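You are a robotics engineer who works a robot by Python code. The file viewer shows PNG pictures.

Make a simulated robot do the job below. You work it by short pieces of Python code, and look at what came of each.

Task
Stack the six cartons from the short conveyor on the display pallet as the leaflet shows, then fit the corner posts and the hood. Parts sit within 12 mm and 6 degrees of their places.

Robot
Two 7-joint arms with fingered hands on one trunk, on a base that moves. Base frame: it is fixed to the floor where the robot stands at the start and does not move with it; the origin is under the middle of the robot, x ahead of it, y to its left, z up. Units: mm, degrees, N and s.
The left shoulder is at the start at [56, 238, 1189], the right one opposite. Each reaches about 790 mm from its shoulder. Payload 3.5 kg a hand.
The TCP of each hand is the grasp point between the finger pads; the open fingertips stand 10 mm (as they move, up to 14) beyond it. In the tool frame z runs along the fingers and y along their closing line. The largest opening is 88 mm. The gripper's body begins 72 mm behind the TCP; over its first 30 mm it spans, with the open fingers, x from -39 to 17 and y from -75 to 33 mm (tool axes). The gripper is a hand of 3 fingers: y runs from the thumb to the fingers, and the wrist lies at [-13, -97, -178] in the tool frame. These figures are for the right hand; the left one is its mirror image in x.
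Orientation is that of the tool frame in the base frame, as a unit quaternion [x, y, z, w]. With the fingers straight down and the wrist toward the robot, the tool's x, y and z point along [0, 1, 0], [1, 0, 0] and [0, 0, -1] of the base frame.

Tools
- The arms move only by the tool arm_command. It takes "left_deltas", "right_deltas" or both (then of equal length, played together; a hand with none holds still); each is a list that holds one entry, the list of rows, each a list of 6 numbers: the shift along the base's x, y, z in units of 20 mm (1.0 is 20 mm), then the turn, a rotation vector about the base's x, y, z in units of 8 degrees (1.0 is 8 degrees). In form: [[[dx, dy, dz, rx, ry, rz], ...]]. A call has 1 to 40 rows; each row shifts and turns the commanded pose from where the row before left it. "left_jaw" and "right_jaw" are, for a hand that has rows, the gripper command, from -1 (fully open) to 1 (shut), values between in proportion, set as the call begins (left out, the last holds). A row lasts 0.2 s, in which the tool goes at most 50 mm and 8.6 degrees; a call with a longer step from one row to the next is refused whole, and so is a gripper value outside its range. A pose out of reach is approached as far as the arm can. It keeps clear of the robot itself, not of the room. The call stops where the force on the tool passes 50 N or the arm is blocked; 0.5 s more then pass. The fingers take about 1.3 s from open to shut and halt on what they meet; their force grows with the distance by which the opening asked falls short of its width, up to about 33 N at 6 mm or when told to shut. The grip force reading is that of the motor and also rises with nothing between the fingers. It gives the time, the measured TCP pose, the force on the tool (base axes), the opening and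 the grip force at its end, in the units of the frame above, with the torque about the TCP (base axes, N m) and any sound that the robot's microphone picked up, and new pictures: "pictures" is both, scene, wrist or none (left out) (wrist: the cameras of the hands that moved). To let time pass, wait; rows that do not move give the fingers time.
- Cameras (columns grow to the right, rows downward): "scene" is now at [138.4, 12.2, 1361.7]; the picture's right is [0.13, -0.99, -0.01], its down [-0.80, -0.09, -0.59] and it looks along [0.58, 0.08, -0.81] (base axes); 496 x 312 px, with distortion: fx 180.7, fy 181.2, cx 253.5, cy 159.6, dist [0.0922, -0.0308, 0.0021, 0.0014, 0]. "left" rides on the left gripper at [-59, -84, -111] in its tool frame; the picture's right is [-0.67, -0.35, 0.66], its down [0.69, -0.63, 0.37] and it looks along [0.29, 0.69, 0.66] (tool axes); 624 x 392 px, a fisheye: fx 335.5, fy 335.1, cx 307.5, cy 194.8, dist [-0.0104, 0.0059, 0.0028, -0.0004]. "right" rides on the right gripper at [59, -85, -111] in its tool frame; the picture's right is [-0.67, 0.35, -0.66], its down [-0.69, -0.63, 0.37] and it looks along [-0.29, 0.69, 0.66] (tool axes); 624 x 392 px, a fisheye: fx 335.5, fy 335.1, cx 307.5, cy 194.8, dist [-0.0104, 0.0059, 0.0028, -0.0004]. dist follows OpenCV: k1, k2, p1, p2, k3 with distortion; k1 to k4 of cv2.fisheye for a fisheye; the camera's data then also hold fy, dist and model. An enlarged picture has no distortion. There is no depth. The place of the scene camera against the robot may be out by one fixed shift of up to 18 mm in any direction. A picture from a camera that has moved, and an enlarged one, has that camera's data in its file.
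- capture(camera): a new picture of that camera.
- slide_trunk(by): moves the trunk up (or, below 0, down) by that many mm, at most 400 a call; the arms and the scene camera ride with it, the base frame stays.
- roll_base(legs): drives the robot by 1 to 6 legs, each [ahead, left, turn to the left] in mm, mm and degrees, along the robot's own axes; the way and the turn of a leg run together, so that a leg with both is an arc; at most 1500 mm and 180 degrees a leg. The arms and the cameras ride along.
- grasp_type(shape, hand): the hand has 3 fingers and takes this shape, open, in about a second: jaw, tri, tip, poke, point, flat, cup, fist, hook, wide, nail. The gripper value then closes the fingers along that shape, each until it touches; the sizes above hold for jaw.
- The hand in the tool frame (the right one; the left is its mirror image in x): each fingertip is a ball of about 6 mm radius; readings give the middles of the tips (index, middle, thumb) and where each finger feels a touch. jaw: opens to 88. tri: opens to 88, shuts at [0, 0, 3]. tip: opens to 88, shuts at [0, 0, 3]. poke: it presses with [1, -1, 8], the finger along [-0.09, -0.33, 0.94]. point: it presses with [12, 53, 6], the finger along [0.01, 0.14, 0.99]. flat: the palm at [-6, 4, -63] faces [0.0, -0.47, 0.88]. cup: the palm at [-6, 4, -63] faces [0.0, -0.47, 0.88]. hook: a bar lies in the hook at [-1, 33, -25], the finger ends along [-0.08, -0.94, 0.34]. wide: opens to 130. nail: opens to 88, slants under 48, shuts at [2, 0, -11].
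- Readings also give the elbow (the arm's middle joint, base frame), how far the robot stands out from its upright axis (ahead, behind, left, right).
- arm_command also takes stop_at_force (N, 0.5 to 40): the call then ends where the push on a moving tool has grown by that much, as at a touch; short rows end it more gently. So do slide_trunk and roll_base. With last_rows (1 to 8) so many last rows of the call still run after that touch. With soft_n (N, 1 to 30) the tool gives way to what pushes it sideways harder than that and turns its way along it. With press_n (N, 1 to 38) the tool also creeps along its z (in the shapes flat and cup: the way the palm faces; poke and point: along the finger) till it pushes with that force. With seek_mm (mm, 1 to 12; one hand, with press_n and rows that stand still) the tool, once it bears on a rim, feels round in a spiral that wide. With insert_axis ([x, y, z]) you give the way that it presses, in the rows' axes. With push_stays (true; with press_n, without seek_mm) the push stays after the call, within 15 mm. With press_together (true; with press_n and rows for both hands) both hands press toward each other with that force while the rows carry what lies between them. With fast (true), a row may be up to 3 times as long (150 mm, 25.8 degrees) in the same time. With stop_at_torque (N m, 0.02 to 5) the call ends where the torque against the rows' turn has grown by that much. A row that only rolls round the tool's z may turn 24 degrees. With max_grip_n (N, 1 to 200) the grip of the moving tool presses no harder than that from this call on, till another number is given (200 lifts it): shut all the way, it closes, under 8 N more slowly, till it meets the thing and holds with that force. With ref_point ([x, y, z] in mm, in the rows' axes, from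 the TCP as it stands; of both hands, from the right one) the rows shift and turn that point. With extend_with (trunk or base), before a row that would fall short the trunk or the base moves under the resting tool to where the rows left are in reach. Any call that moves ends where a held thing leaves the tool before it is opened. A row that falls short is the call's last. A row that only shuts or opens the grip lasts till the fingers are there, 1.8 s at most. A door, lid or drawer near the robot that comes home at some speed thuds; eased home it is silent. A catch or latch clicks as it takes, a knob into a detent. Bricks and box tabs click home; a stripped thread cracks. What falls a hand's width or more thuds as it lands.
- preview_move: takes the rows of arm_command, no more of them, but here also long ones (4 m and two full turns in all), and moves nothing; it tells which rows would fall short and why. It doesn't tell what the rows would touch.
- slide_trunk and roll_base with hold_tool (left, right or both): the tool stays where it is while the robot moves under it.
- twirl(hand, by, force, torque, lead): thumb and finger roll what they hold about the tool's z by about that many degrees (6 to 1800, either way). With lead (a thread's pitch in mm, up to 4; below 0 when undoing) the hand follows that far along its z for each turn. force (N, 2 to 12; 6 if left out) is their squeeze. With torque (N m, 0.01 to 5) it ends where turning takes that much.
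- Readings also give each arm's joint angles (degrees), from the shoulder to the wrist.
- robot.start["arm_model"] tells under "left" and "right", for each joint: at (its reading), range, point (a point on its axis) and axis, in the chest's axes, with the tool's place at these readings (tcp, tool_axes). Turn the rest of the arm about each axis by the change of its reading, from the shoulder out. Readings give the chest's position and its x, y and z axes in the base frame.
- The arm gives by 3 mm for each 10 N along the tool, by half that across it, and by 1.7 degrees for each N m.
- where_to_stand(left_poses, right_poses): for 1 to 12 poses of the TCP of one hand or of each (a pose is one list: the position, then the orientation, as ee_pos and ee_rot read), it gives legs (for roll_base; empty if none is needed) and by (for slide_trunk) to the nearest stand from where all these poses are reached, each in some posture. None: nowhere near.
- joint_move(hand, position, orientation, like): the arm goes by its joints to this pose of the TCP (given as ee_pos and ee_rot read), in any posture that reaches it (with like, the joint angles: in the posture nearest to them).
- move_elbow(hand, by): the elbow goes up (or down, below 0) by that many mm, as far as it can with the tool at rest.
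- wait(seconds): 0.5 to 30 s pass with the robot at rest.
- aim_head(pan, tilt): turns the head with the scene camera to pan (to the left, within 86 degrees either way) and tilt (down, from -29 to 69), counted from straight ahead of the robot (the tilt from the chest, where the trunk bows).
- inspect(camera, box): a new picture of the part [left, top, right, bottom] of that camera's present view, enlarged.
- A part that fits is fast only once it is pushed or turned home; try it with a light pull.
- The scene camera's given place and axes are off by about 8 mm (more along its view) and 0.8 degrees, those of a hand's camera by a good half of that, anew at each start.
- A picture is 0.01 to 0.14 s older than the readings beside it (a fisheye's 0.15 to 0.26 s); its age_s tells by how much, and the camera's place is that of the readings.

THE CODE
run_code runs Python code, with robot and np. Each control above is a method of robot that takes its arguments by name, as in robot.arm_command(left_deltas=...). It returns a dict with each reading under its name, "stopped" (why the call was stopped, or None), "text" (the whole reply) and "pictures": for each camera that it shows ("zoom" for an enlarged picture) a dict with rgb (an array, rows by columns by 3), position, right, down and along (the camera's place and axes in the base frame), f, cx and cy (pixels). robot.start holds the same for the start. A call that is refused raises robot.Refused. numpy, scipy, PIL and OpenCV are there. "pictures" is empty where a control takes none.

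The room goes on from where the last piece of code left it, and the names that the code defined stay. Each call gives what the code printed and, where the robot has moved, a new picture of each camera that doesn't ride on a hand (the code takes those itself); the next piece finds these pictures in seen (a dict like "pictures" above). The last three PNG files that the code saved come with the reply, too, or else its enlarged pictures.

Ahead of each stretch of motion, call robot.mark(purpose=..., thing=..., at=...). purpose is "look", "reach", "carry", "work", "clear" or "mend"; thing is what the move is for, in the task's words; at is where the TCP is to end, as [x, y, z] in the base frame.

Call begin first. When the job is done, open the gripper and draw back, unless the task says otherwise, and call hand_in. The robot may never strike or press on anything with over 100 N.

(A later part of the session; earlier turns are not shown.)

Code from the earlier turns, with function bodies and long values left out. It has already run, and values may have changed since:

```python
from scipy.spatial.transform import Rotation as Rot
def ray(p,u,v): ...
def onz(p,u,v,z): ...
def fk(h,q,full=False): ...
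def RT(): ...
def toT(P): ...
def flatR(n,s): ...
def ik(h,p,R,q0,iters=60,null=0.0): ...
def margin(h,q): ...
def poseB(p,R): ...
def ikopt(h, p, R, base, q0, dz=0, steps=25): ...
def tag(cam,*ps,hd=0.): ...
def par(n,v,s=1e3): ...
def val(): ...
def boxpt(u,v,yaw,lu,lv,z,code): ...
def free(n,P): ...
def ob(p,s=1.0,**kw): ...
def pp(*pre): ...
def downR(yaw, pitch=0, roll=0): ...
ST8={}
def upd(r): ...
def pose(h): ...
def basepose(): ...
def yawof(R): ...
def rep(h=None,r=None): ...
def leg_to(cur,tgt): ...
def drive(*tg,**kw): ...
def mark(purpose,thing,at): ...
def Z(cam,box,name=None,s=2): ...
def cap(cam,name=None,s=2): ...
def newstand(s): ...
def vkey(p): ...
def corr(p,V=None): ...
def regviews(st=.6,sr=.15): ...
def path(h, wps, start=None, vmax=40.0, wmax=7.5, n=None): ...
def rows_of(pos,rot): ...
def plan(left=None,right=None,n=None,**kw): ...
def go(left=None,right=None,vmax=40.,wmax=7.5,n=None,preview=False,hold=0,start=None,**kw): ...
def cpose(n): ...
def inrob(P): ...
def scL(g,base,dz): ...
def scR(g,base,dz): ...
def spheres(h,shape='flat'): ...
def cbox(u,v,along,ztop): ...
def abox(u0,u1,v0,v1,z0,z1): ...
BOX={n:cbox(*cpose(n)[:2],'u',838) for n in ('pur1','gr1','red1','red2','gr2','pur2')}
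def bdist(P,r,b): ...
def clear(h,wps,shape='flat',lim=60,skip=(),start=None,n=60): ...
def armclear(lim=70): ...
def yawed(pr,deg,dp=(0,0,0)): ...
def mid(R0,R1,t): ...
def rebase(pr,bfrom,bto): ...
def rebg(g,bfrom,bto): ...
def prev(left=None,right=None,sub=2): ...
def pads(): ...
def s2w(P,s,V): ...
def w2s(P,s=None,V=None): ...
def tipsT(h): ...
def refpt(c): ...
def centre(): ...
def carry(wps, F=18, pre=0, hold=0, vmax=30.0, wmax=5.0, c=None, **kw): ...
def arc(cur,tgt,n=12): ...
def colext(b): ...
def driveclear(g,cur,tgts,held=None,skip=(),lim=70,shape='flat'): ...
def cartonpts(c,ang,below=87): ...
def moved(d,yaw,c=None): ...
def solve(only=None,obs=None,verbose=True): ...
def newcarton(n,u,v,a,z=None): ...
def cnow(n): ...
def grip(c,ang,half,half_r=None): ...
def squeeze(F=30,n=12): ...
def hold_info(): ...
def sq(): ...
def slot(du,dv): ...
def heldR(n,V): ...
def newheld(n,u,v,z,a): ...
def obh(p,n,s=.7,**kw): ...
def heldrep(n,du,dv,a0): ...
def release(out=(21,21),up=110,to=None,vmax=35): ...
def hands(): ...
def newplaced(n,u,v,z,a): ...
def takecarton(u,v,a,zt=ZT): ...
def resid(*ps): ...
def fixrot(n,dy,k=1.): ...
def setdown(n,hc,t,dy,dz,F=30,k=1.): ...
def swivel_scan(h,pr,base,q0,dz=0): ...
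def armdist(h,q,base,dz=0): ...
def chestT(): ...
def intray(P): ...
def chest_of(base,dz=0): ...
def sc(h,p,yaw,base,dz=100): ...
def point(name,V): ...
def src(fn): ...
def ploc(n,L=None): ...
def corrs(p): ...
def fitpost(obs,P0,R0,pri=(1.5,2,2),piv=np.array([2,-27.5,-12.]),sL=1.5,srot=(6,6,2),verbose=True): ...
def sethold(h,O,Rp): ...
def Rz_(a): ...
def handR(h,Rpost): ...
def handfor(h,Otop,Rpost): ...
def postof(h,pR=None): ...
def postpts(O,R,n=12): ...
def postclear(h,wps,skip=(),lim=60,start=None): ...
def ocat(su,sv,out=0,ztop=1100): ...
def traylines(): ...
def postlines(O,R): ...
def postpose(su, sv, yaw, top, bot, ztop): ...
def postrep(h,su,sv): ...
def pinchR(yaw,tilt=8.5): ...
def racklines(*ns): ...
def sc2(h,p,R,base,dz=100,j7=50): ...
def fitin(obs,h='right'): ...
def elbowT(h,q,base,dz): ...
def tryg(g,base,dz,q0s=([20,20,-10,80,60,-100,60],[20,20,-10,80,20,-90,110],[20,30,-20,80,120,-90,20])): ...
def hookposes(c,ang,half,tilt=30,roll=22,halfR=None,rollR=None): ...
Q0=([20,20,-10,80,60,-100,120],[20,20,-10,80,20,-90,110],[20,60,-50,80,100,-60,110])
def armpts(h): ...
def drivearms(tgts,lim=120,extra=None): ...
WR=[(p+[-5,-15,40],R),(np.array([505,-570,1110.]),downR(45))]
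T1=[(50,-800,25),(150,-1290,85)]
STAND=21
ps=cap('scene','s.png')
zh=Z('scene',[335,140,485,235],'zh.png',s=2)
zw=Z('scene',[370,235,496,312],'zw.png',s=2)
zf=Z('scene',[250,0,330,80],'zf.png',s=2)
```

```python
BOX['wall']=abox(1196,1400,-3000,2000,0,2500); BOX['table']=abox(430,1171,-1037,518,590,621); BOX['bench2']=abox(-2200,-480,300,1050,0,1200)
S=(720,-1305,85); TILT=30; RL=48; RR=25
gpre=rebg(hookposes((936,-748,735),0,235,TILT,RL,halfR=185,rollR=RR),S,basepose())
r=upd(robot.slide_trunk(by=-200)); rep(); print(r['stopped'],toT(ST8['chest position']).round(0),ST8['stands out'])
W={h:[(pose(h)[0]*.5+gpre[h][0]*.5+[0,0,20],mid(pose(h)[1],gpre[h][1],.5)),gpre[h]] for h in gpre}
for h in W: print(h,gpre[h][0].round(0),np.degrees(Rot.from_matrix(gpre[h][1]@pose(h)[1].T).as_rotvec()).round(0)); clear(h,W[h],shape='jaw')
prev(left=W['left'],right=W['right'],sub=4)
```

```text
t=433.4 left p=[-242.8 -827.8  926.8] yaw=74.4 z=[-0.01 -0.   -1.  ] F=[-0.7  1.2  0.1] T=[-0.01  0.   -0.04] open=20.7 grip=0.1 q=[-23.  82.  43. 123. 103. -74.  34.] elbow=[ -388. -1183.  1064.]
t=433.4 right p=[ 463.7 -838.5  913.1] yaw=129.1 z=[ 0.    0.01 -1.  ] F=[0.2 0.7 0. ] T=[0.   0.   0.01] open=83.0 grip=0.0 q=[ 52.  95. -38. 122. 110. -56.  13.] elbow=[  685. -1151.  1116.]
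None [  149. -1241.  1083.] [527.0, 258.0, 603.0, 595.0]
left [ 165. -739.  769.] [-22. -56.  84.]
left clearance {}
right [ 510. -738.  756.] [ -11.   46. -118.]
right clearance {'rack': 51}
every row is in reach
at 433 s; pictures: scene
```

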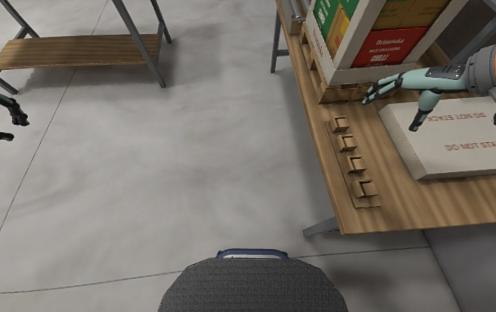

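```python
r=go(left=W['left'],right=W['right'],vmax=35,wmax=7.5,left_jaw=-1,right_jaw=-1); print(ST8['stands out'])
for h in ('left','right'): print(h,tipsT(h).round(0).tolist(), np.round(ST8[h+'_fingertips'],1).tolist())
driveclear(hands(),basepose(),[S],shape='jaw'); drivearms([S],lim=200)
```

```text
t=439.0 left p=[ 168.1 -739.6  767.3] yaw=150.0 z=[ 0.75  0.32 -0.58] F=[ 0.3 -0.1 -0.3] T=[0.   0.01 0.04] open=83.2 grip=0.0 q=[  35.    9.  -24.  107.   43. -112.  166.] elbow=[  -83. -1030.   806.]
  > left joints allow a turn about the tool's z of: [110.0, -20.0]
  > right joints allow a turn about the tool's z of: [20.0, -360.0]
t=439.0 right p=[ 511.6 -737.2  754.6] yaw=11.8 z=[-0.41  0.46 -0.79] F=[0.1 0.3 0.2] T=[-0.02 -0.02  0.01] open=83.0 grip=0.0 q=[ 43.  63. -42. 104.  61. -84. 162.] elbow=[  643. -1091.   962.]
  > left joints allow a turn about the tool's z of: [110.0, -20.0]
  > right joints allow a turn about the tool's z of: [20.0, -360.0]
[604.0, 258.0, 318.0, 553.0]
left [[136.0, -716.0, 736.0], [136.0, -728.0, 729.0], [202.0, -758.0, 799.0]] [[-4.5, 50.4, 1.9], [9.7, 50.1, 2.5], [-0.8, -50.0, 1.1]]
right [[555.0, -722.0, 738.0], [556.0, -734.0, 729.0], [465.0, -747.0, 772.0]] [[5.3, 48.7, 2.1], [-9.2, 50.2, 3.8], [-0.2, -50.2, 1.0]]
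left {'rack': 50, 'hood': 58}
right {'rack': 50, 'hood': 55, 'wall': 61}
column reaches u 871
left arm {'table': 134, 'rack': 113, 'hood': 200}
right arm {'wall': -75}
foot to bench 110 to table legs 41
axis to table 256
at 439 s; pictures: scene
```

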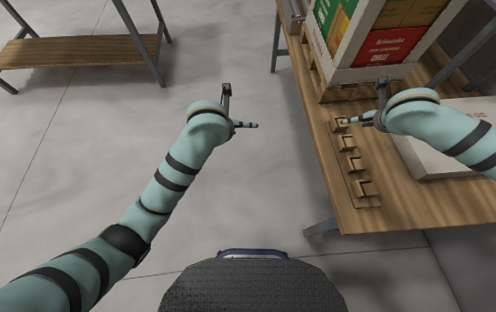

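```python
def selfmotion(h,p=None,R=None,n=14,st=8,sg=1,q=None):
    c,Rc=toT(ST8['chest position']),RT().T@np.array(ST8['chest axes']).T
    if p is None: p,R=pose(h)
    pc=Rc.T@(p-c); Rr=Rc.T@R; q,e=ik(h,pc,Rr,np.array(ST8[h+'_joint angles'],float) if q is None else q); out=[]; last=None
    for k in range(n):
        P_,RR_,pts,axs=fk(h,q,True); out.append((q.round(0),(c+Rc@pts[3]).round(0),round(margin(h,q))))
        J=np.r_[np.cross(axs,P_-pts).T,200*axs.T]; nv=np.linalg.svd(J)[2][-1]
        if last is None:
            dz=(Rc@(fk(h,q+nv,True)[2][3]-pts[3]))[2]; nv=nv*(-np.sign(dz))*sg
        elif nv@last<0: nv=-nv
        last=nv; q,e=ik(h,pc,Rr,q+st*nv,10)
        if e>1: break
    return out
for h in ('right','left'):
    print(h)
    for o in selfmotion(h,st=12,n=11): print('  ',*o)
```

```text
right
   [ 43.  63. -42. 104.  61. -84. 162.] [  644. -1092.   959.] 10
   [ 38.  58. -34. 104.  60. -89. 158.] [  634. -1100.   933.] 14
   [ 35.  53. -26. 103.  58. -93. 154.] [  620. -1108.   907.] 18
   [ 32.  47. -19. 103.  56. -98. 150.] [  601. -1113.   881.] 22
   [  30.   40.  -12.  103.   53. -102.  145.] [  578. -1116.   857.] 27
   [  29.   33.   -6.  103.   49. -105.  139.] [  551. -1117.   837.] 33
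   [  29.   26.    0.  103.   45. -107.  133.] [  521. -1116.   820.] 39
   [  29.   19.    6.  103.   41. -109.  127.] [  491. -1112.   808.] 41
   [  30.   13.   12.  103.   36. -109.  120.] [  460. -1107.   801.] 36
   [  31.    6.   17.  103.   31. -109.  113.] [  430. -1100.   799.] 29
   [  33.    1.   23.  103.   26. -108.  107.] [  402. -1091.   800.] 24
left
   [  35.    9.  -24.  106.   43. -111.  165.] [  -84. -1031.   805.] 7
   [  32.    3.  -19.  106.   38. -112.  158.] [  -57. -1049.   798.] 14
   [  31.   -4.  -15.  106.   33. -111.  151.] [  -30. -1066.   796.] 19
   [  29.  -10.  -10.  106.   27. -110.  144.] [   -2. -1081.   797.] 13
   [  28.  -16.   -5.  106.   22. -109.  137.] [   24. -1093.   803.] 7
   [  28.  -20.   -3.  106.   19. -107.  132.] [   40. -1100.   808.] 3
   [  28.  -20.   -3.  106.   19. -107.  133.] [   40. -1100.   807.] 3
   [  28.  -20.   -3.  106.   19. -107.  133.] [   40. -1100.   807.] 3
   [  28.  -20.   -3.  106.   19. -107.  133.] [   40. -1100.   807.] 3
   [  28.  -20.   -3.  106.   19. -107.  133.] [   40. -1100.   807.] 3
   [  28.  -20.   -3.  106.   19. -107.  133.] [   40. -1100.   807.] 3
at 439 s; pictures: none, as the robot has not moved
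```

```python
def elbmax(h,p,R,base,dz):
    c,Rc=chest_of(base,dz); pts=c+fk(h,np.array([20,20,-10,80,60,-100,120.]),True)[2]@Rc.T; Sh=pts[1]; l1=np.linalg.norm(pts[3]-Sh); l2=np.linalg.norm(pts[5]-pts[3])
    Wr=p+R@np.array([-13 if h=='right' else 13,-97,-178]); d=np.linalg.norm(Wr-Sh); a=(l1**2-l2**2+d*d)/(2*d); 
    if d>l1+l2: return None,d
    rr=np.sqrt(l1**2-a*a); e=(Wr-Sh)/d; return round(Sh[0]+a*e[0]+rr*np.sqrt(1-e[0]**2)),round(d)
for base in ((720,-1305,85),(680,-1305,80),(650,-1305,80),(650,-1305,70),(620,-1305,75),(620,-1305,85)):
  for dz in (-100,-50,0):
    g=hookposes((936,-748,648),0,217,30,62,rollR=25); g2=hookposes((936,-748,690),0,217,30,62,rollR=25,halfR=190)
    ms=[]
    for h in g:
        q,e=ikopt(h,g[h][0],g[h][1],base,Q0[0],dz,steps=10); ms.append(round(min(margin(h,q),q[3]-15)) if e<1 else -round(e))
    print(base,dz,'elbow max u, dist',elbmax('right',*g['right'],base,dz),elbmax('right',*g2['right'],base,dz),'margins',ms)
```

```text
(720, -1305, 85) -100 elbow max u, dist (1203, 473) (1207, 446) margins [32, 50]
(720, -1305, 85) -50 elbow max u, dist (1176, 510) (1186, 481) margins [35, 50]
(720, -1305, 85) 0 elbow max u, dist (1135, 550) (1156, 519) margins [35, 39]
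(680, -1305, 80) -100 elbow max u, dist (1162, 502) (1169, 474) margins [30, 53]
(680, -1305, 80) -50 elbow max u, dist (1129, 538) (1145, 508) margins [31, 46]
(680, -1305, 80) 0 elbow max u, dist (1073, 576) (1109, 545) margins [32, 23]
(650, -1305, 80) -100 elbow max u, dist (1136, 512) (1145, 484) margins [27, 57]
(650, -1305, 80) -50 elbow max u, dist (1101, 548) (1120, 517) margins [28, 41]
(650, -1305, 80) 0 elbow max u, dist (1030, 586) (1082, 553) margins [28, 14]
(650, -1305, 70) -100 elbow max u, dist (1104, 547) (1119, 521) margins [28, 43]
(650, -1305, 70) -50 elbow max u, dist (1045, 582) (1083, 553) margins [30, 21]
(650, -1305, 70) 0 elbow max u, dist (None, np.float64(618.7632268919597)) (1008, 588) margins [31, -30]
(620, -1305, 75) -100 elbow max u, dist (1093, 541) (1108, 513) margins [25, 45]
(620, -1305, 75) -50 elbow max u, dist (1044, 576) (1077, 545) margins [27, 25]
(620, -1305, 75) 0 elbow max u, dist (None, np.float64(612.7149648327542)) (1020, 580) margins [27, -25]
(620, -1305, 85) -100 elbow max u, dist (1117, 510) (1127, 479) margins [23, 57]
(620, -1305, 85) -50 elbow max u, dist (1086, 545) (1105, 512) margins [24, 42]
(620, -1305, 85) 0 elbow max u, dist (1026, 583) (1071, 548) margins [23, 17]
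at 439 s; pictures: none, as the robot has not moved
```

```python
for S in ((620,-1315,75),(600,-1315,75)):
    print(S); driveclear(hands(),basepose(),[S],shape='jaw'); drivearms([S],lim=200)
    print({h:rebase(pose(h),basepose(),S)[0].round(0) for h in ('left','right')})
    g=hookposes((936,-748,648),0,217,30,62,rollR=25); tryg(g,S,-100,Q0); print(elbmax('right',*g['right'],S,-100))
```

```text
(620, -1315, 75)
left {'rack': 50, 'hood': 59}
right {'rack': 50, 'hood': 55}
column reaches u 788
left arm {'table': 132, 'rack': 109}
right arm {'wall': -2}
foot to bench 110 to table legs 26
axis to table 254
{'left': array([ 729., -786.,  767.]), 'right': array([1068., -837.,  755.])}
    left 26 [ 27.   3. -19.  88.  30. -75. 146.] elbow [  441. -1080.   797.] wrist [ 629. -864.  828.]
    right 42 [ 45.  36. -25.  57.  50. -61. 110.] elbow [ 1053. -1148.   895.] wrist [1097. -870.  838.]
(1085, 549)
(600, -1315, 75)
left {'rack': 50, 'hood': 68}
right {'rack': 50, 'hood': 55}
column reaches u 768
left arm {'table': 133, 'rack': 114}
right arm {'wall': 18}
foot to bench 110 to table legs 29
axis to table 255
{'left': array([ 709., -786.,  767.]), 'right': array([1048., -837.,  755.])}
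    left 24 [ 29.   1. -20.  85.  28. -74. 147.] elbow [  435. -1075.   801.] wrist [ 628. -864.  828.]
    right 37 [ 47.  37. -25.  52.  52. -59. 105.] elbow [ 1036. -1143.   902.] wrist [1097. -870.  838.]
(1063, 558)
at 439 s; pictures: none, as the robot has not moved
```

```python
for S in ((580,-1310,77),(570,-1310,75),(560,-1310,78)):
    print(S); drivearms([S],lim=200)
    for rl in (62,68):
        g=hookposes((936,-748,648),0,219,30,rl,rollR=25); tryg(g,S,-100,Q0); print(elbmax('right',*g['right'],S,-100))
```

```text
(580, -1310, 77)
left arm {'table': 138, 'rack': 126}
right arm {'wall': 42}
foot to bench 110 to table legs 49
axis to table 256
    left 22 [ 32.  -1. -23.  81.  26. -72. 149.] elbow [  424. -1067.   808.] wrist [ 626. -864.  828.]
    right 37 [ 44.  40. -22.  52.  55. -58. 102.] elbow [ 1025. -1140.   904.] wrist [1099. -870.  838.]
(1053, 557)
    left 26 [ 31.   3. -24.  82.  33. -66. 144.] elbow [  403. -1063.   806.] wrist [ 605. -859.  819.]
    right 37 [ 44.  40. -22.  52.  55. -58. 102.] elbow [ 1025. -1140.   904.] wrist [1099. -870.  838.]
(1053, 557)
(570, -1310, 75)
left arm {'table': 138, 'rack': 124}
right arm {'wall': 48}
foot to bench 110 to table legs 47
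axis to table 254
    left 21 [ 31.  -2. -21.  81.  25. -73. 150.] elbow [  423. -1066.   806.] wrist [ 627. -864.  828.]
    right 31 [ 49.  39. -28.  46.  59. -54.  98.] elbow [ 1016. -1133.   917.] wrist [1099. -870.  838.]
(1032, 569)
    left 25 [ 30.   2. -22.  82.  32. -67. 145.] elbow [  402. -1062.   804.] wrist [ 605. -859.  819.]
    right 31 [ 49.  39. -28.  46.  59. -54.  98.] elbow [ 1016. -1133.   917.] wrist [1099. -870.  838.]
(1032, 569)
(560, -1310, 78)
left arm {'table': 145, 'rack': 136}
right arm {'wall': 65}
foot to bench 110 to table legs 67
axis to table 257
    left 20 [ 35.  -3. -25.  76.  24. -70. 151.] elbow [  418. -1061.   816.] wrist [ 626. -864.  828.]
    right 33 [ 44.  41. -20.  48.  58. -56.  96.] elbow [ 1008. -1133.   909.] wrist [1099. -870.  838.]
(1032, 564)
    left 24 [ 34.   1. -27.  77.  31. -64. 146.] elbow [  395. -1055.   813.] wrist [ 605. -859.  819.]
    right 33 [ 44.  41. -20.  48.  58. -56.  96.] elbow [ 1008. -1133.   909.] wrist [1099. -870.  838.]
(1032, 564)
at 439 s; pictures: none, as the robot has not moved
```

```python
S=(580,-1310,77)
r=drive(S); STAND=22; newstand(STAND); rep(); armclear(100)
ps=cap('scene','s.png'); pl=cap('left','l.png'); pr=cap('right','r.png')
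```

```text
base [  585. -1311.    77.] None
t=441.8 left p=[ 670.8 -776.5  768.7] yaw=143.0 z=[ 0.78  0.23 -0.58] F=[-0.6  0.1 -0.3] T=[ 0.02 -0.02  0.03] open=83.2 grip=0.0 q=[  35.    9.  -24.  107.   43. -112.  166.] elbow=[  385. -1036.   806.]
t=441.8 right p=[1012.9 -818.2  754. ] yaw=4.8 z=[-0.35  0.51 -0.79] F=[-0.1  0.5 -0.2] T=[-0.01 -0.02 -0.02] open=83.0 grip=0.2 q=[ 43.  63. -42. 104.  61. -84. 162.] elbow=[ 1101. -1190.   962.]
left arm {}
right arm {'wall': 45}
at 442 s; pictures: scene, s.png, l.png, r.png
```

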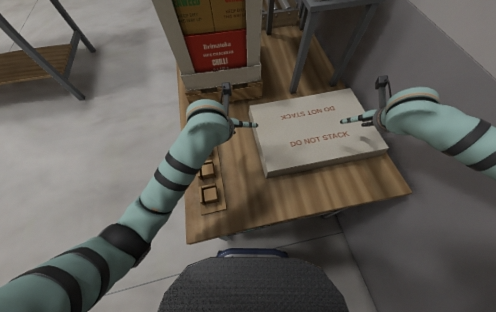

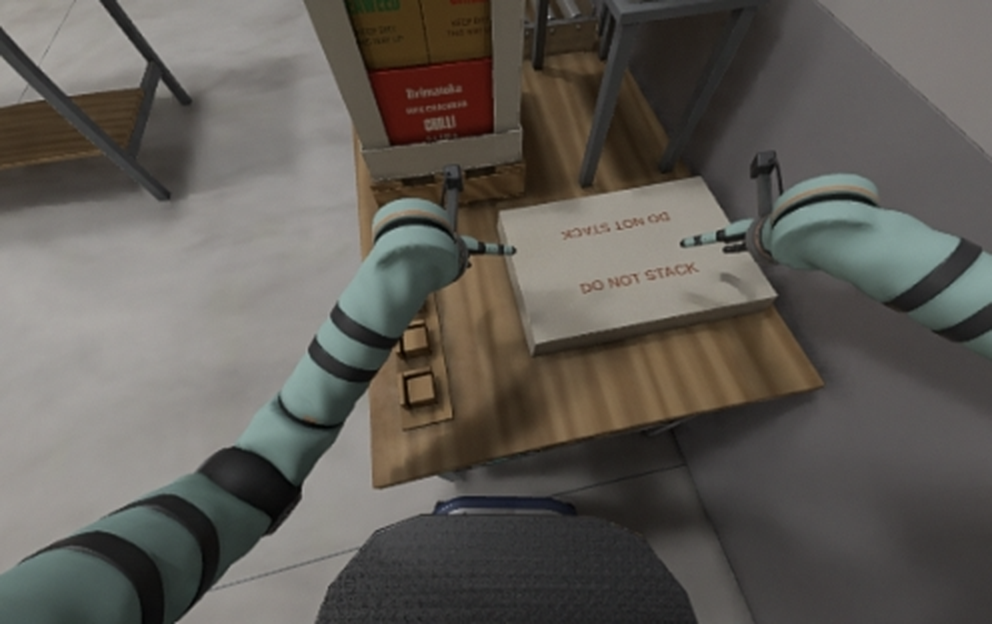

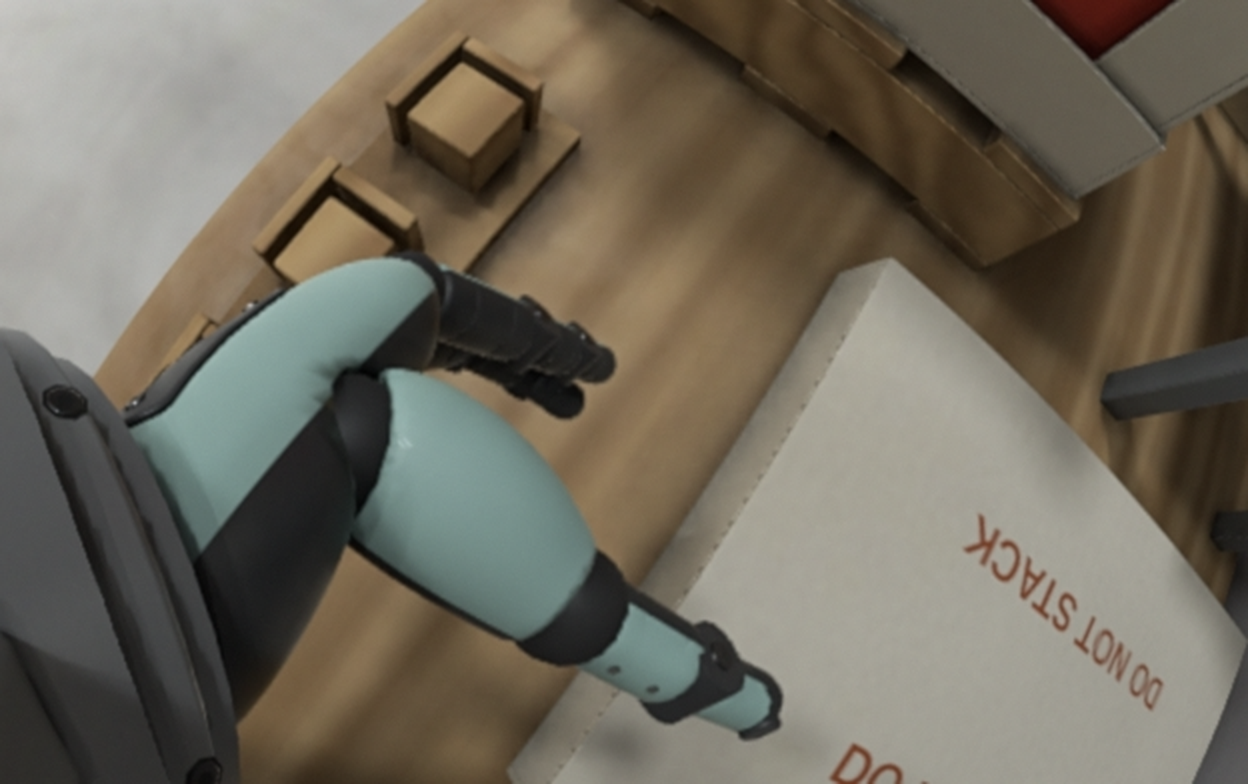

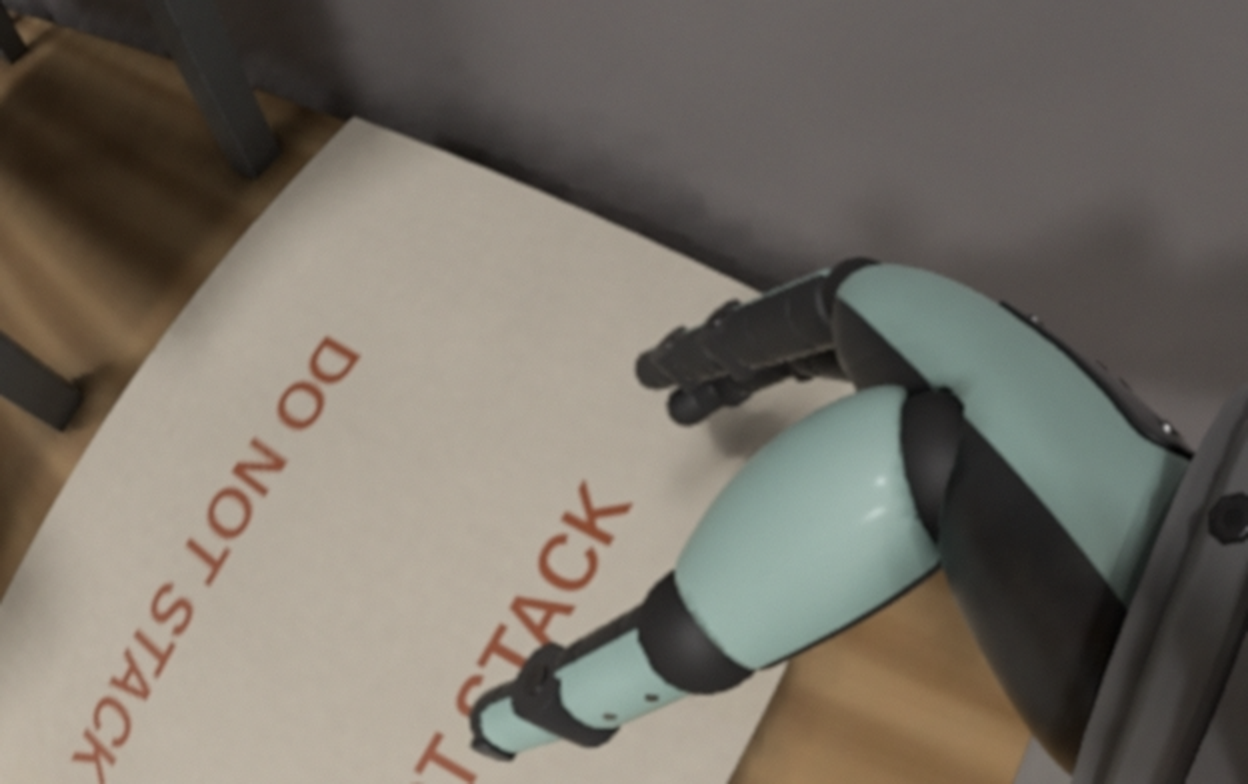

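```python
zh=Z('scene',[240,80,400,185],'zh.png',s=2); zf=Z('right',[305,115,445,235],'zf.png',s=1); zl=Z('left',[400,100,480,170],'zl.png',s=1)
```

```text
at 442 s; pictures: zh.png, zf.png, zl.png
```

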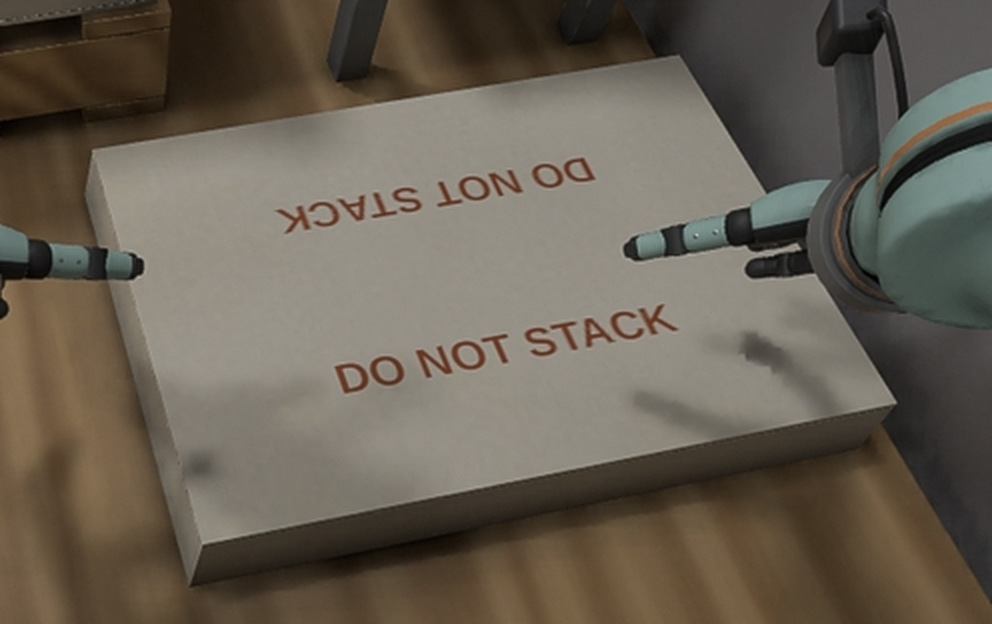

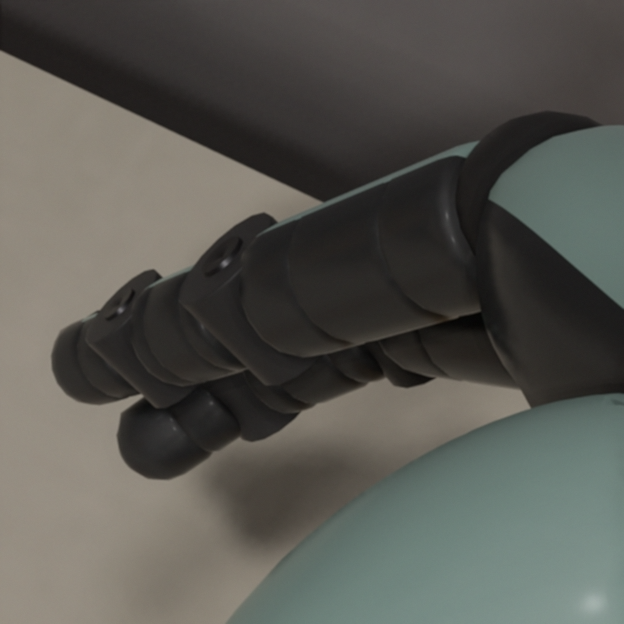

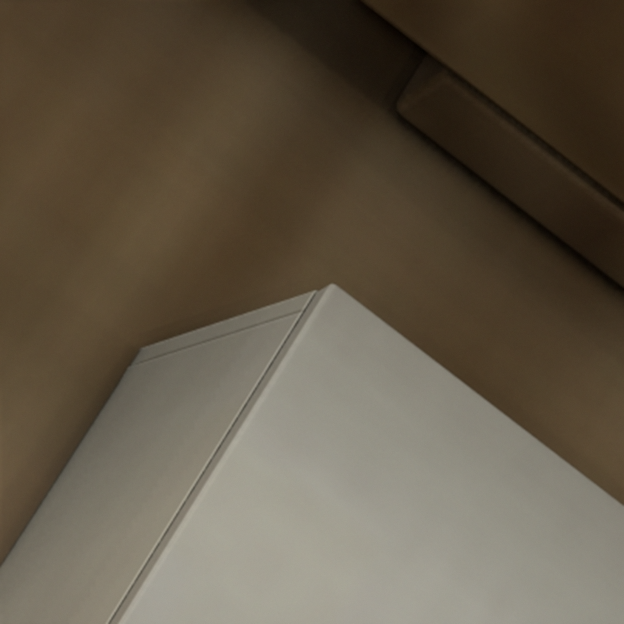

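```python
par('s22u',0,5); par('s22v',0,5); par('s22a',0,.5)
ob(zh,.8,hood_FL=(93,149),hood_BL=(679,55),hood_BR=(896,402),hood_FR=(203,545),hood_FR_b=(191,586),hood_FL_b=(84,195))
ob(zl,.5,hood_FL=(332,284),hood_FL_b=(142,348)); ob(pr,.7,hood_BL=(355,116))
regviews(); solve(verbose=False); pp('s22','hood','flare','ztab'); resid(zh,zl,pr)
hc=cnow('hood'); print('hood now',hc.round(1))
p,R=pose('right'); c_=corrs(zf)
for n,uv,x in (('tip',(92,362),5.3),('DIP',(119,303),12.5),('PIP',(223,257),13.5)):
    o,d=ray(c_,*uv); o=R.T@(o-p); d=R.T@d; print(n,(o+d*(x-o[0])/d[0]).round(1))
print('wall',[onz(corrs(ps),*uv,0).round(0) for uv in ((686,464),(752,622))])
```

```text
hoodu=934.7±1.2, hoodv=-747.6±1.1, hooda=0.3±0.1, hoodL=416.8±0.9, hoodW=286.1±0.7, hoodz=669.2±1.1, ztab=621.4±1.2, flare=4.7±0.2, s22u=1.2±1.9, s22v=1.0±1.7, s22a=-0.1±0.1

hood now [ 932.7 -748.1    0.4]
tip [ 5.3 48.4  4.2]
DIP [12.5 43.2 -9.6]
PIP [ 13.5  36.8 -28.9]
wall [array([ 1196., -1106.,     0.]), array([ 1192., -1476.,     0.])]
at 442 s; pictures: none, as the robot has not moved
```

```python
BOX['hood']=abox(hc[0]-211,hc[0]+211,hc[1]-146,hc[1]+146,621,669)
RL,RR=62,33
g1=hookposes((hc[0],hc[1],697),hc[2],226,TILT,RL,rollR=RR); g2=hookposes((hc[0],hc[1],645),hc[2],225,TILT,RL,rollR=RR)
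W={h:[g1[h],g2[h]] for h in g1}
for h in W: clear(h,W[h],shape='jaw')
prev(left=W['left'],right=W['right'],sub=3)
print({h:(g2[h][0]+np.array(ST8[h+'_fingertips'])@g2[h][1].T).round(0).tolist() for h in W})
print(elbmax('right',*g1['right'],basepose(),-100),elbmax('right',*g2['right'],basepose(),-100))
```

```text
left clearance {'table': 13, 'hood': 7}
right clearance {'table': 12, 'hood': 7, 'wall': 13}
every row is in reach
{'left': [[707.0, -744.0, 648.0], [707.0, -756.0, 641.0], [753.0, -791.0, 723.0]], 'right': [[1157.0, -741.0, 649.0], [1158.0, -752.0, 640.0], [1075.0, -773.0, 694.0]]}
(1076, 552) (1051, 571)
at 442 s; pictures: scene
```

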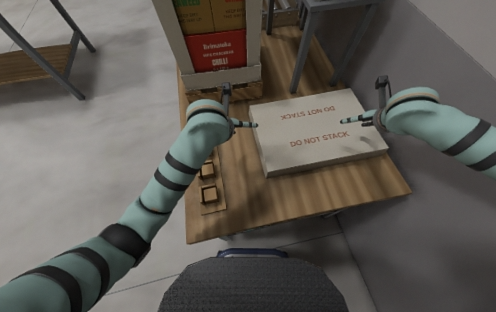

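```python
mark('reach','hood',g2['right'][0])
r=go(left=W['left'],right=W['right'],vmax=18,wmax=4); armclear(100)
for h in W: print(h,tipsT(h).round(1).tolist())
ps=cap('scene','s.png'); pl=cap('left','l.png'); pr=cap('right','r.png')
```

```text
t=444.7 left p=[ 730.4 -770.7  684.8] yaw=137.2 z=[ 0.88  0.24 -0.41] F=[ 0.  -0.2  0.7] T=[-0.03  0.   -0.02] open=83.2 grip=0.1 q=[ 34.   8. -31.  88.  30. -74. 159.] elbow=[  394. -1046.   800.]
  > left joints allow a turn about the tool's z of: [70.0, -40.0]
  > right joints allow a turn about the tool's z of: [30.0, -30.0]
t=444.7 right p=[1116.9 -760.1  670.3] yaw=18.4 z=[-0.55  0.41 -0.73] F=[-0.2 -0.2  0.2] T=[ 0.01  0.04 -0.01] open=83.0 grip=0.1 q=[ 49.  51. -39.  54.  80. -51.  95.] elbow=[ 1065. -1138.   934.]
  > left joints allow a turn about the tool's z of: [70.0, -40.0]
  > right joints allow a turn about the tool's z of: [30.0, -30.0]
left arm {'rack': 93}
right arm {'wall': 15}
left [[708.2, -744.3, 647.7], [708.9, -756.6, 640.6], [755.0, -791.6, 723.0]]
right [[1156.4, -741.1, 648.4], [1156.8, -752.5, 639.2], [1074.4, -773.9, 693.2]]
at 445 s; pictures: scene, s.png, l.png, r.png
```

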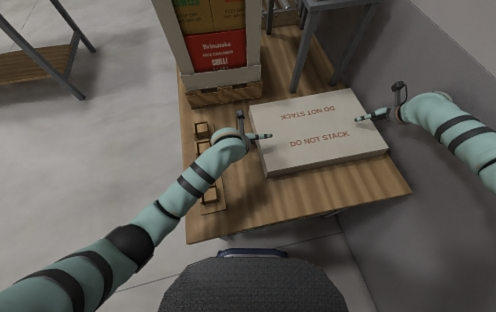

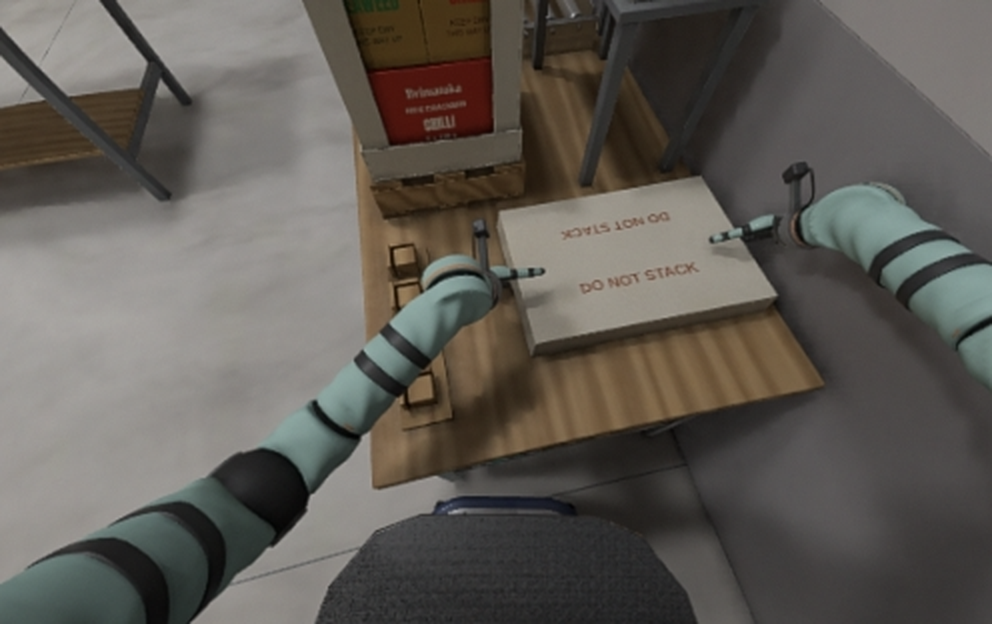

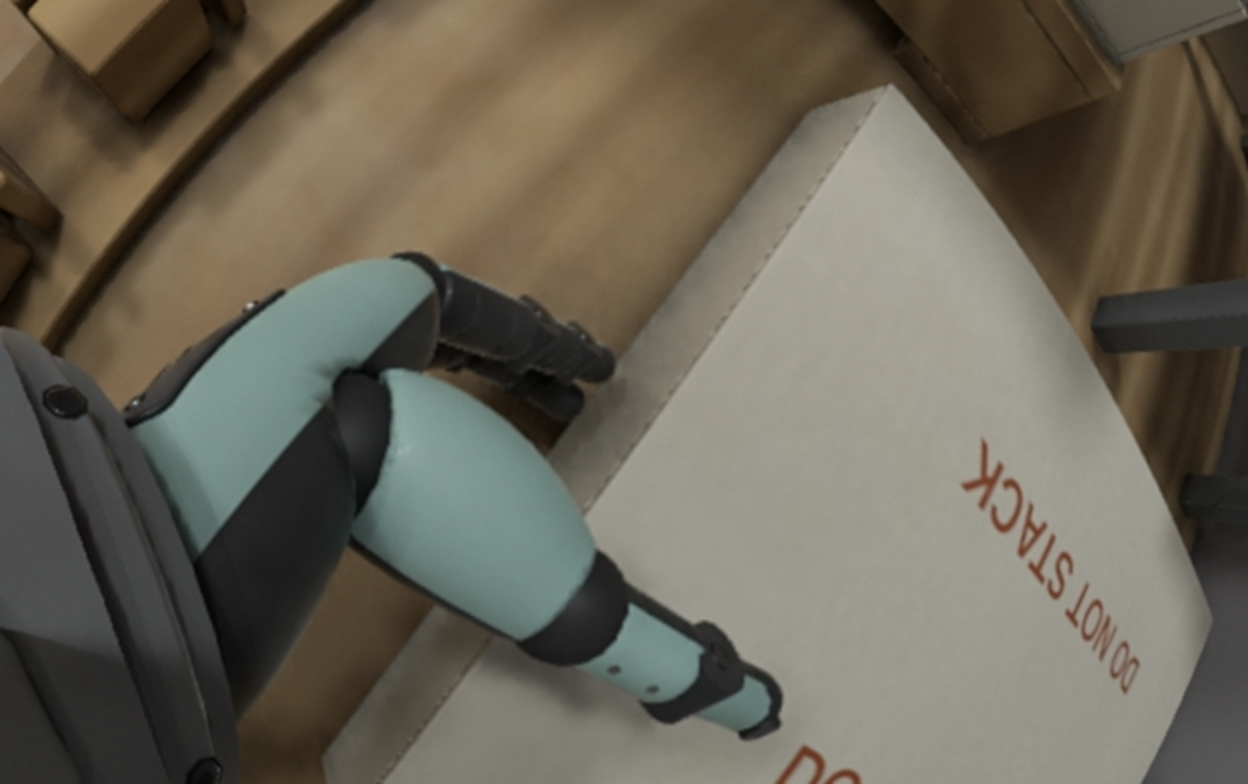

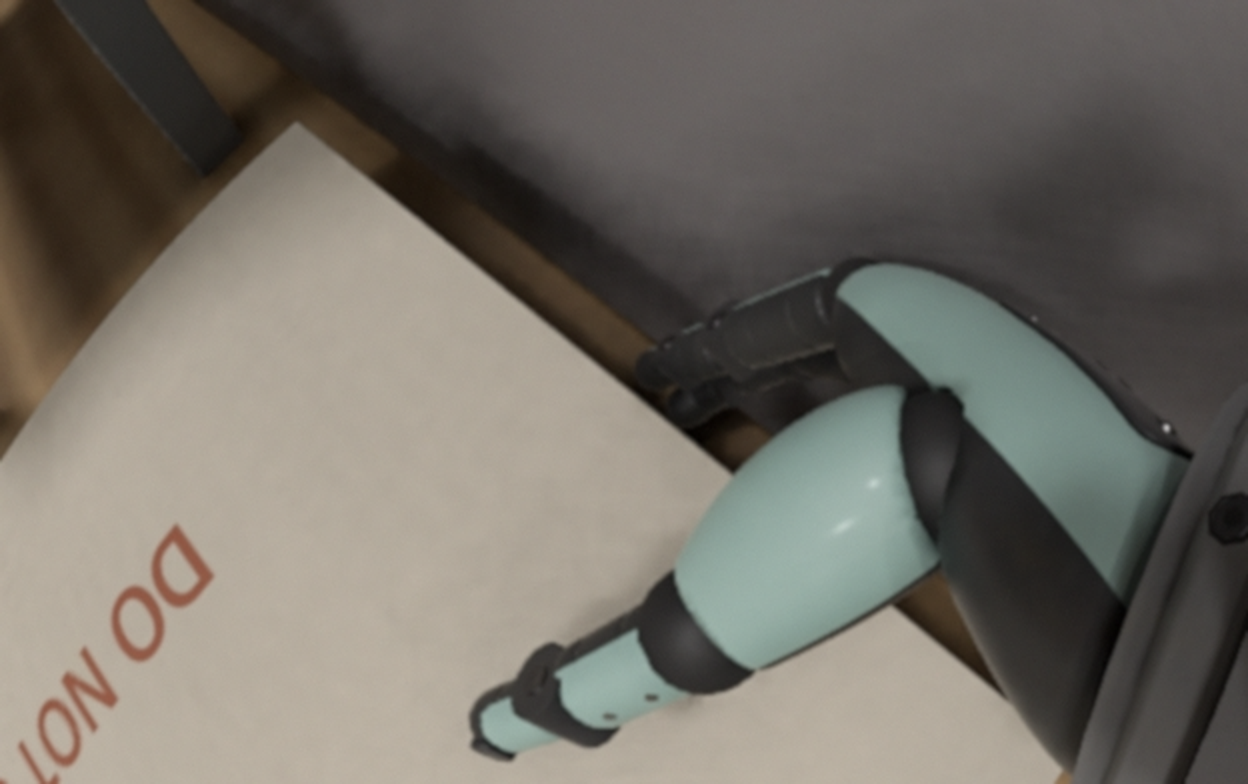

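```python
def padj(h): return tipsT(h)[:2].mean(0)
def centre(): return (padj('left')+padj('right'))/2
def hold_info():
    for h in ('left','right'): print(h,'tips(tool)',np.round(ST8[h+'_fingertips'],1).tolist(),'world',tipsT(h)[:2].round(1).tolist(),'touch',ST8.get(h+'_touch'))
    print('pad distance',np.linalg.norm(padj('left')-padj('right')).round(1),'sq',sq())
r=squeeze(15,10)
pl=cap('left','l.png'); pr=cap('right','r.png')
```

```text
t=447.2 left p=[ 742.8 -767.8  683.7] yaw=139.2 z=[ 0.86  0.25 -0.44] F=[-16.6  -1.3   4. ] T=[0.04 0.87 0.29] open=80.6 grip=0.1 q=[ 36.   5. -31.  85.  27. -76. 161.] elbow=[  409. -1043.   807.]
t=447.2 right p=[1106.1 -762.3  672.8] yaw=17.6 z=[-0.53  0.42 -0.74] F=[18.   0.   0.1] T=[-0.01 -0.51 -0.23] open=83.0 grip=0.0 q=[ 48.  52. -40.  59.  75. -52. 102.] elbow=[ 1066. -1144.   933.]
  > left_touch: [[-4.7, 47.8, 5.5], [12.1, 54.6, 7.6], -]
  > right_touch: [[5.5, 48.0, 5.3], [-10.1, 50.1, 5.1], -]
  > left joints allow a turn about the tool's z of: [70.0, -40.0]
  > right joints allow a turn about the tool's z of: [40.0, -30.0]
left tips(tool) [[-4.5, 50.4, 1.9], [9.0, 53.4, 2.7], [0.0, -51.0, 0.9]] world [[719.0, -741.4, 647.7], [718.1, -751.5, 638.3]] touch [[-4.7, 47.8, 5.5], [12.1, 54.6, 7.6], None]
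right tips(tool) [[4.8, 51.0, 1.6], [-9.1, 52.1, 3.2], [-0.2, -50.2, 1.0]] world [[1148.5, -743.7, 650.8], [1148.7, -754.8, 642.2]] touch [[5.5, 48.0, 5.3], [-10.1, 50.1, 5.1], None]
pad distance 430.1 sq ([16.7, 18.0], -4.1)
at 449 s; pictures: scene, l.png, r.png
```

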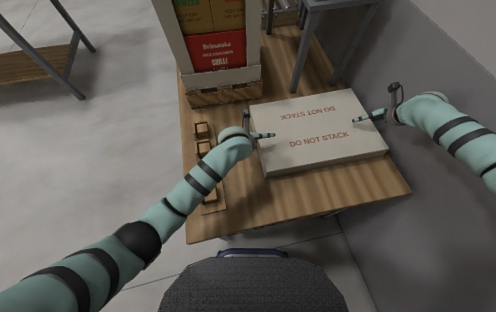

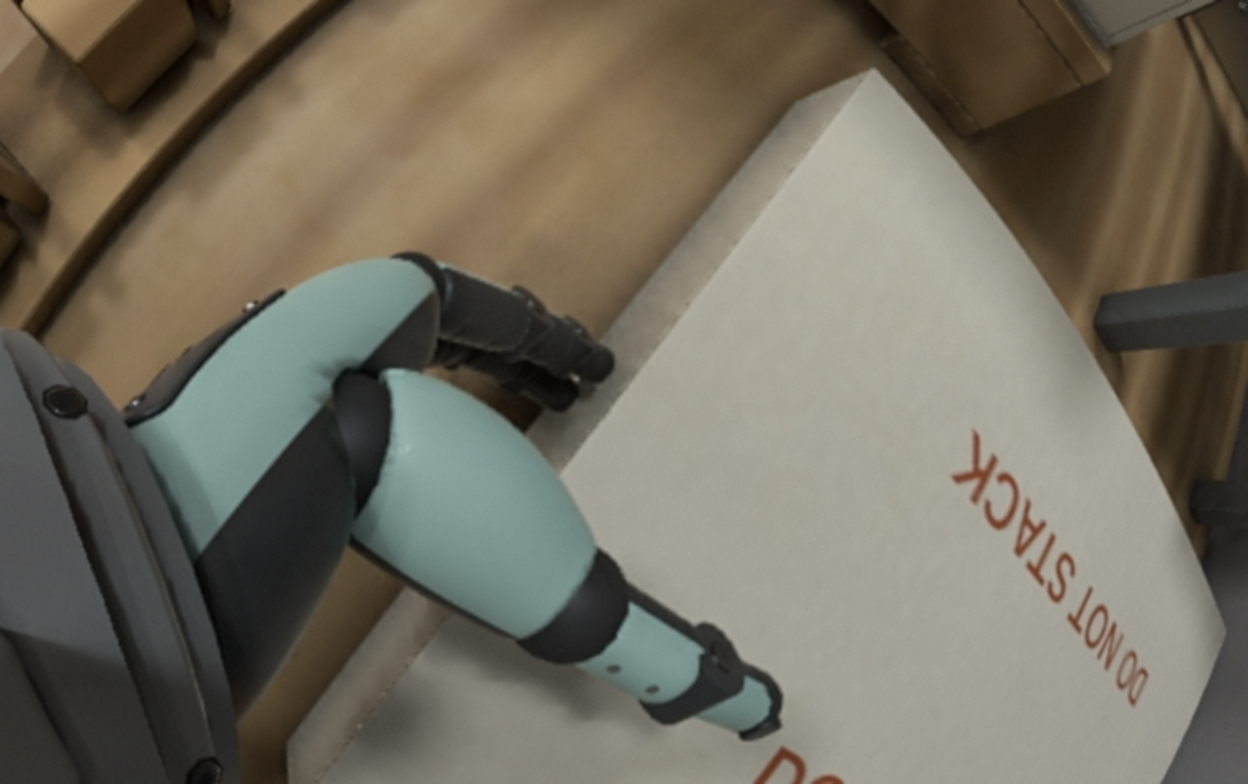

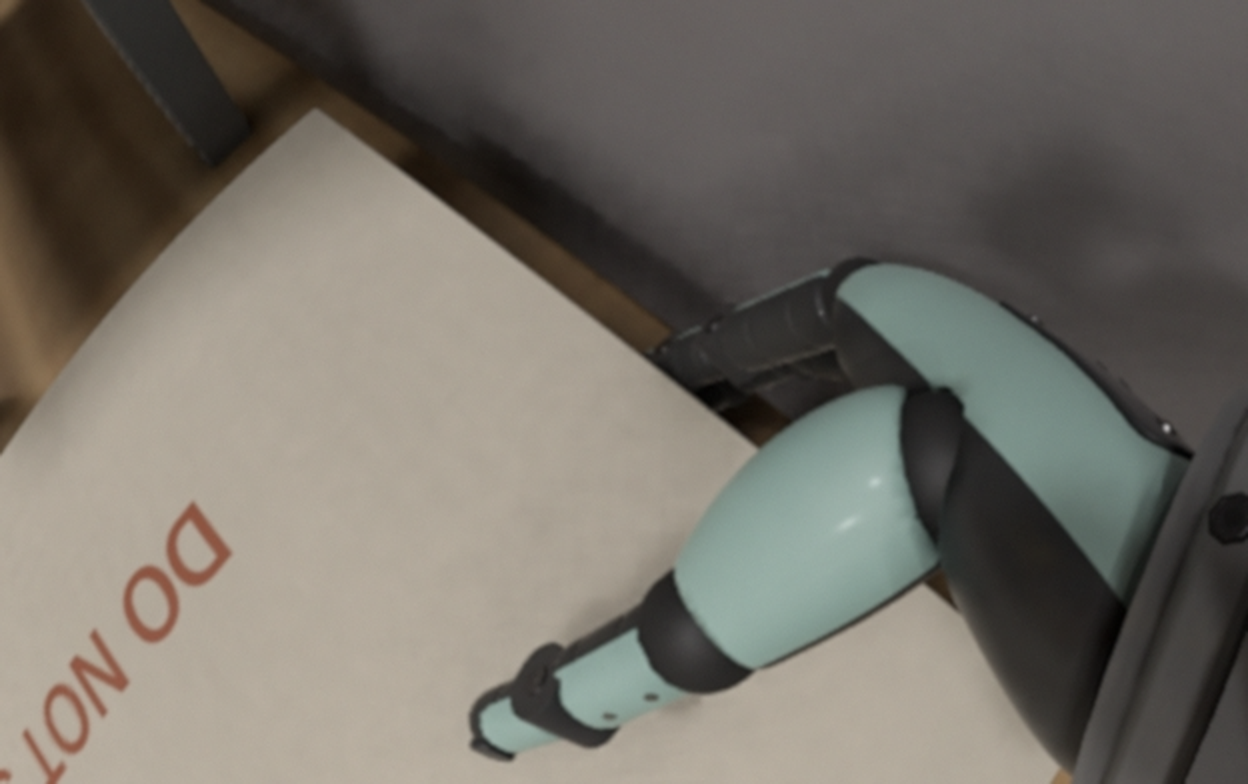

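```python
mark('carry','hood',(643,-500,1030))
r=carry([((0,0,15),0),((-12,-5,35),0)],F=16,vmax=8,hold=2); hold_info()
zh=Z('scene',[235,75,405,185],'zh.png',s=2); pl=cap('left','l.png')
```

```text
t=451.7 left p=[ 727.2 -773.6  716. ] yaw=139.1 z=[ 0.87  0.25 -0.43] F=[-14.8   0.3  -1. ] T=[-0.04  0.6   0.26] open=80.5 grip=0.0 q=[ 34.   6. -28.  94.  32. -85. 161.] elbow=[  399. -1049.   801.]
t=451.7 right p=[1096.7 -766.4  707.1] yaw=17.8 z=[-0.53  0.42 -0.74] F=[14.8  0.6  0.5] T=[ 0.01 -0.35 -0.14] open=82.1 grip=0.1 q=[ 47.  57. -39.  69.  75. -57. 110.] elbow=[ 1085. -1159.   948.]
  > left_touch: [[-5.4, 41.7, 7.3], [12.5, 49.9, 10.0], -]
  > right_touch: [[4.8, 46.0, 5.3], [-8.7, 47.7, 5.6], -]
  > left joints allow a turn about the tool's z of: [80.0, -30.0]
  > right joints allow a turn about the tool's z of: [50.0, -30.0]
centre [ 922.5 -754.7  680.3] moved [-11.1  -6.8  35.6]
left tips(tool) [[-4.7, 43.0, 3.5], [9.8, 47.9, 4.3], [-0.2, -49.5, 0.7]] world [[708.7, -750.0, 684.6], [707.0, -760.2, 673.3]] touch [[-5.4, 41.7, 7.3], [12.5, 49.9, 10.0], None]
right tips(tool) [[4.2, 48.2, 2.1], [-9.3, 50.1, 2.6], [-0.2, -50.2, 1.0]] world [[1136.4, -748.8, 685.6], [1137.9, -759.8, 677.7]] touch [[4.8, 46.0, 5.3], [-8.7, 47.7, 5.6], None]
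pad distance 429.3 sq ([14.8, 14.8], 0.5)
at 453 s; pictures: scene, zh.png, l.png
```

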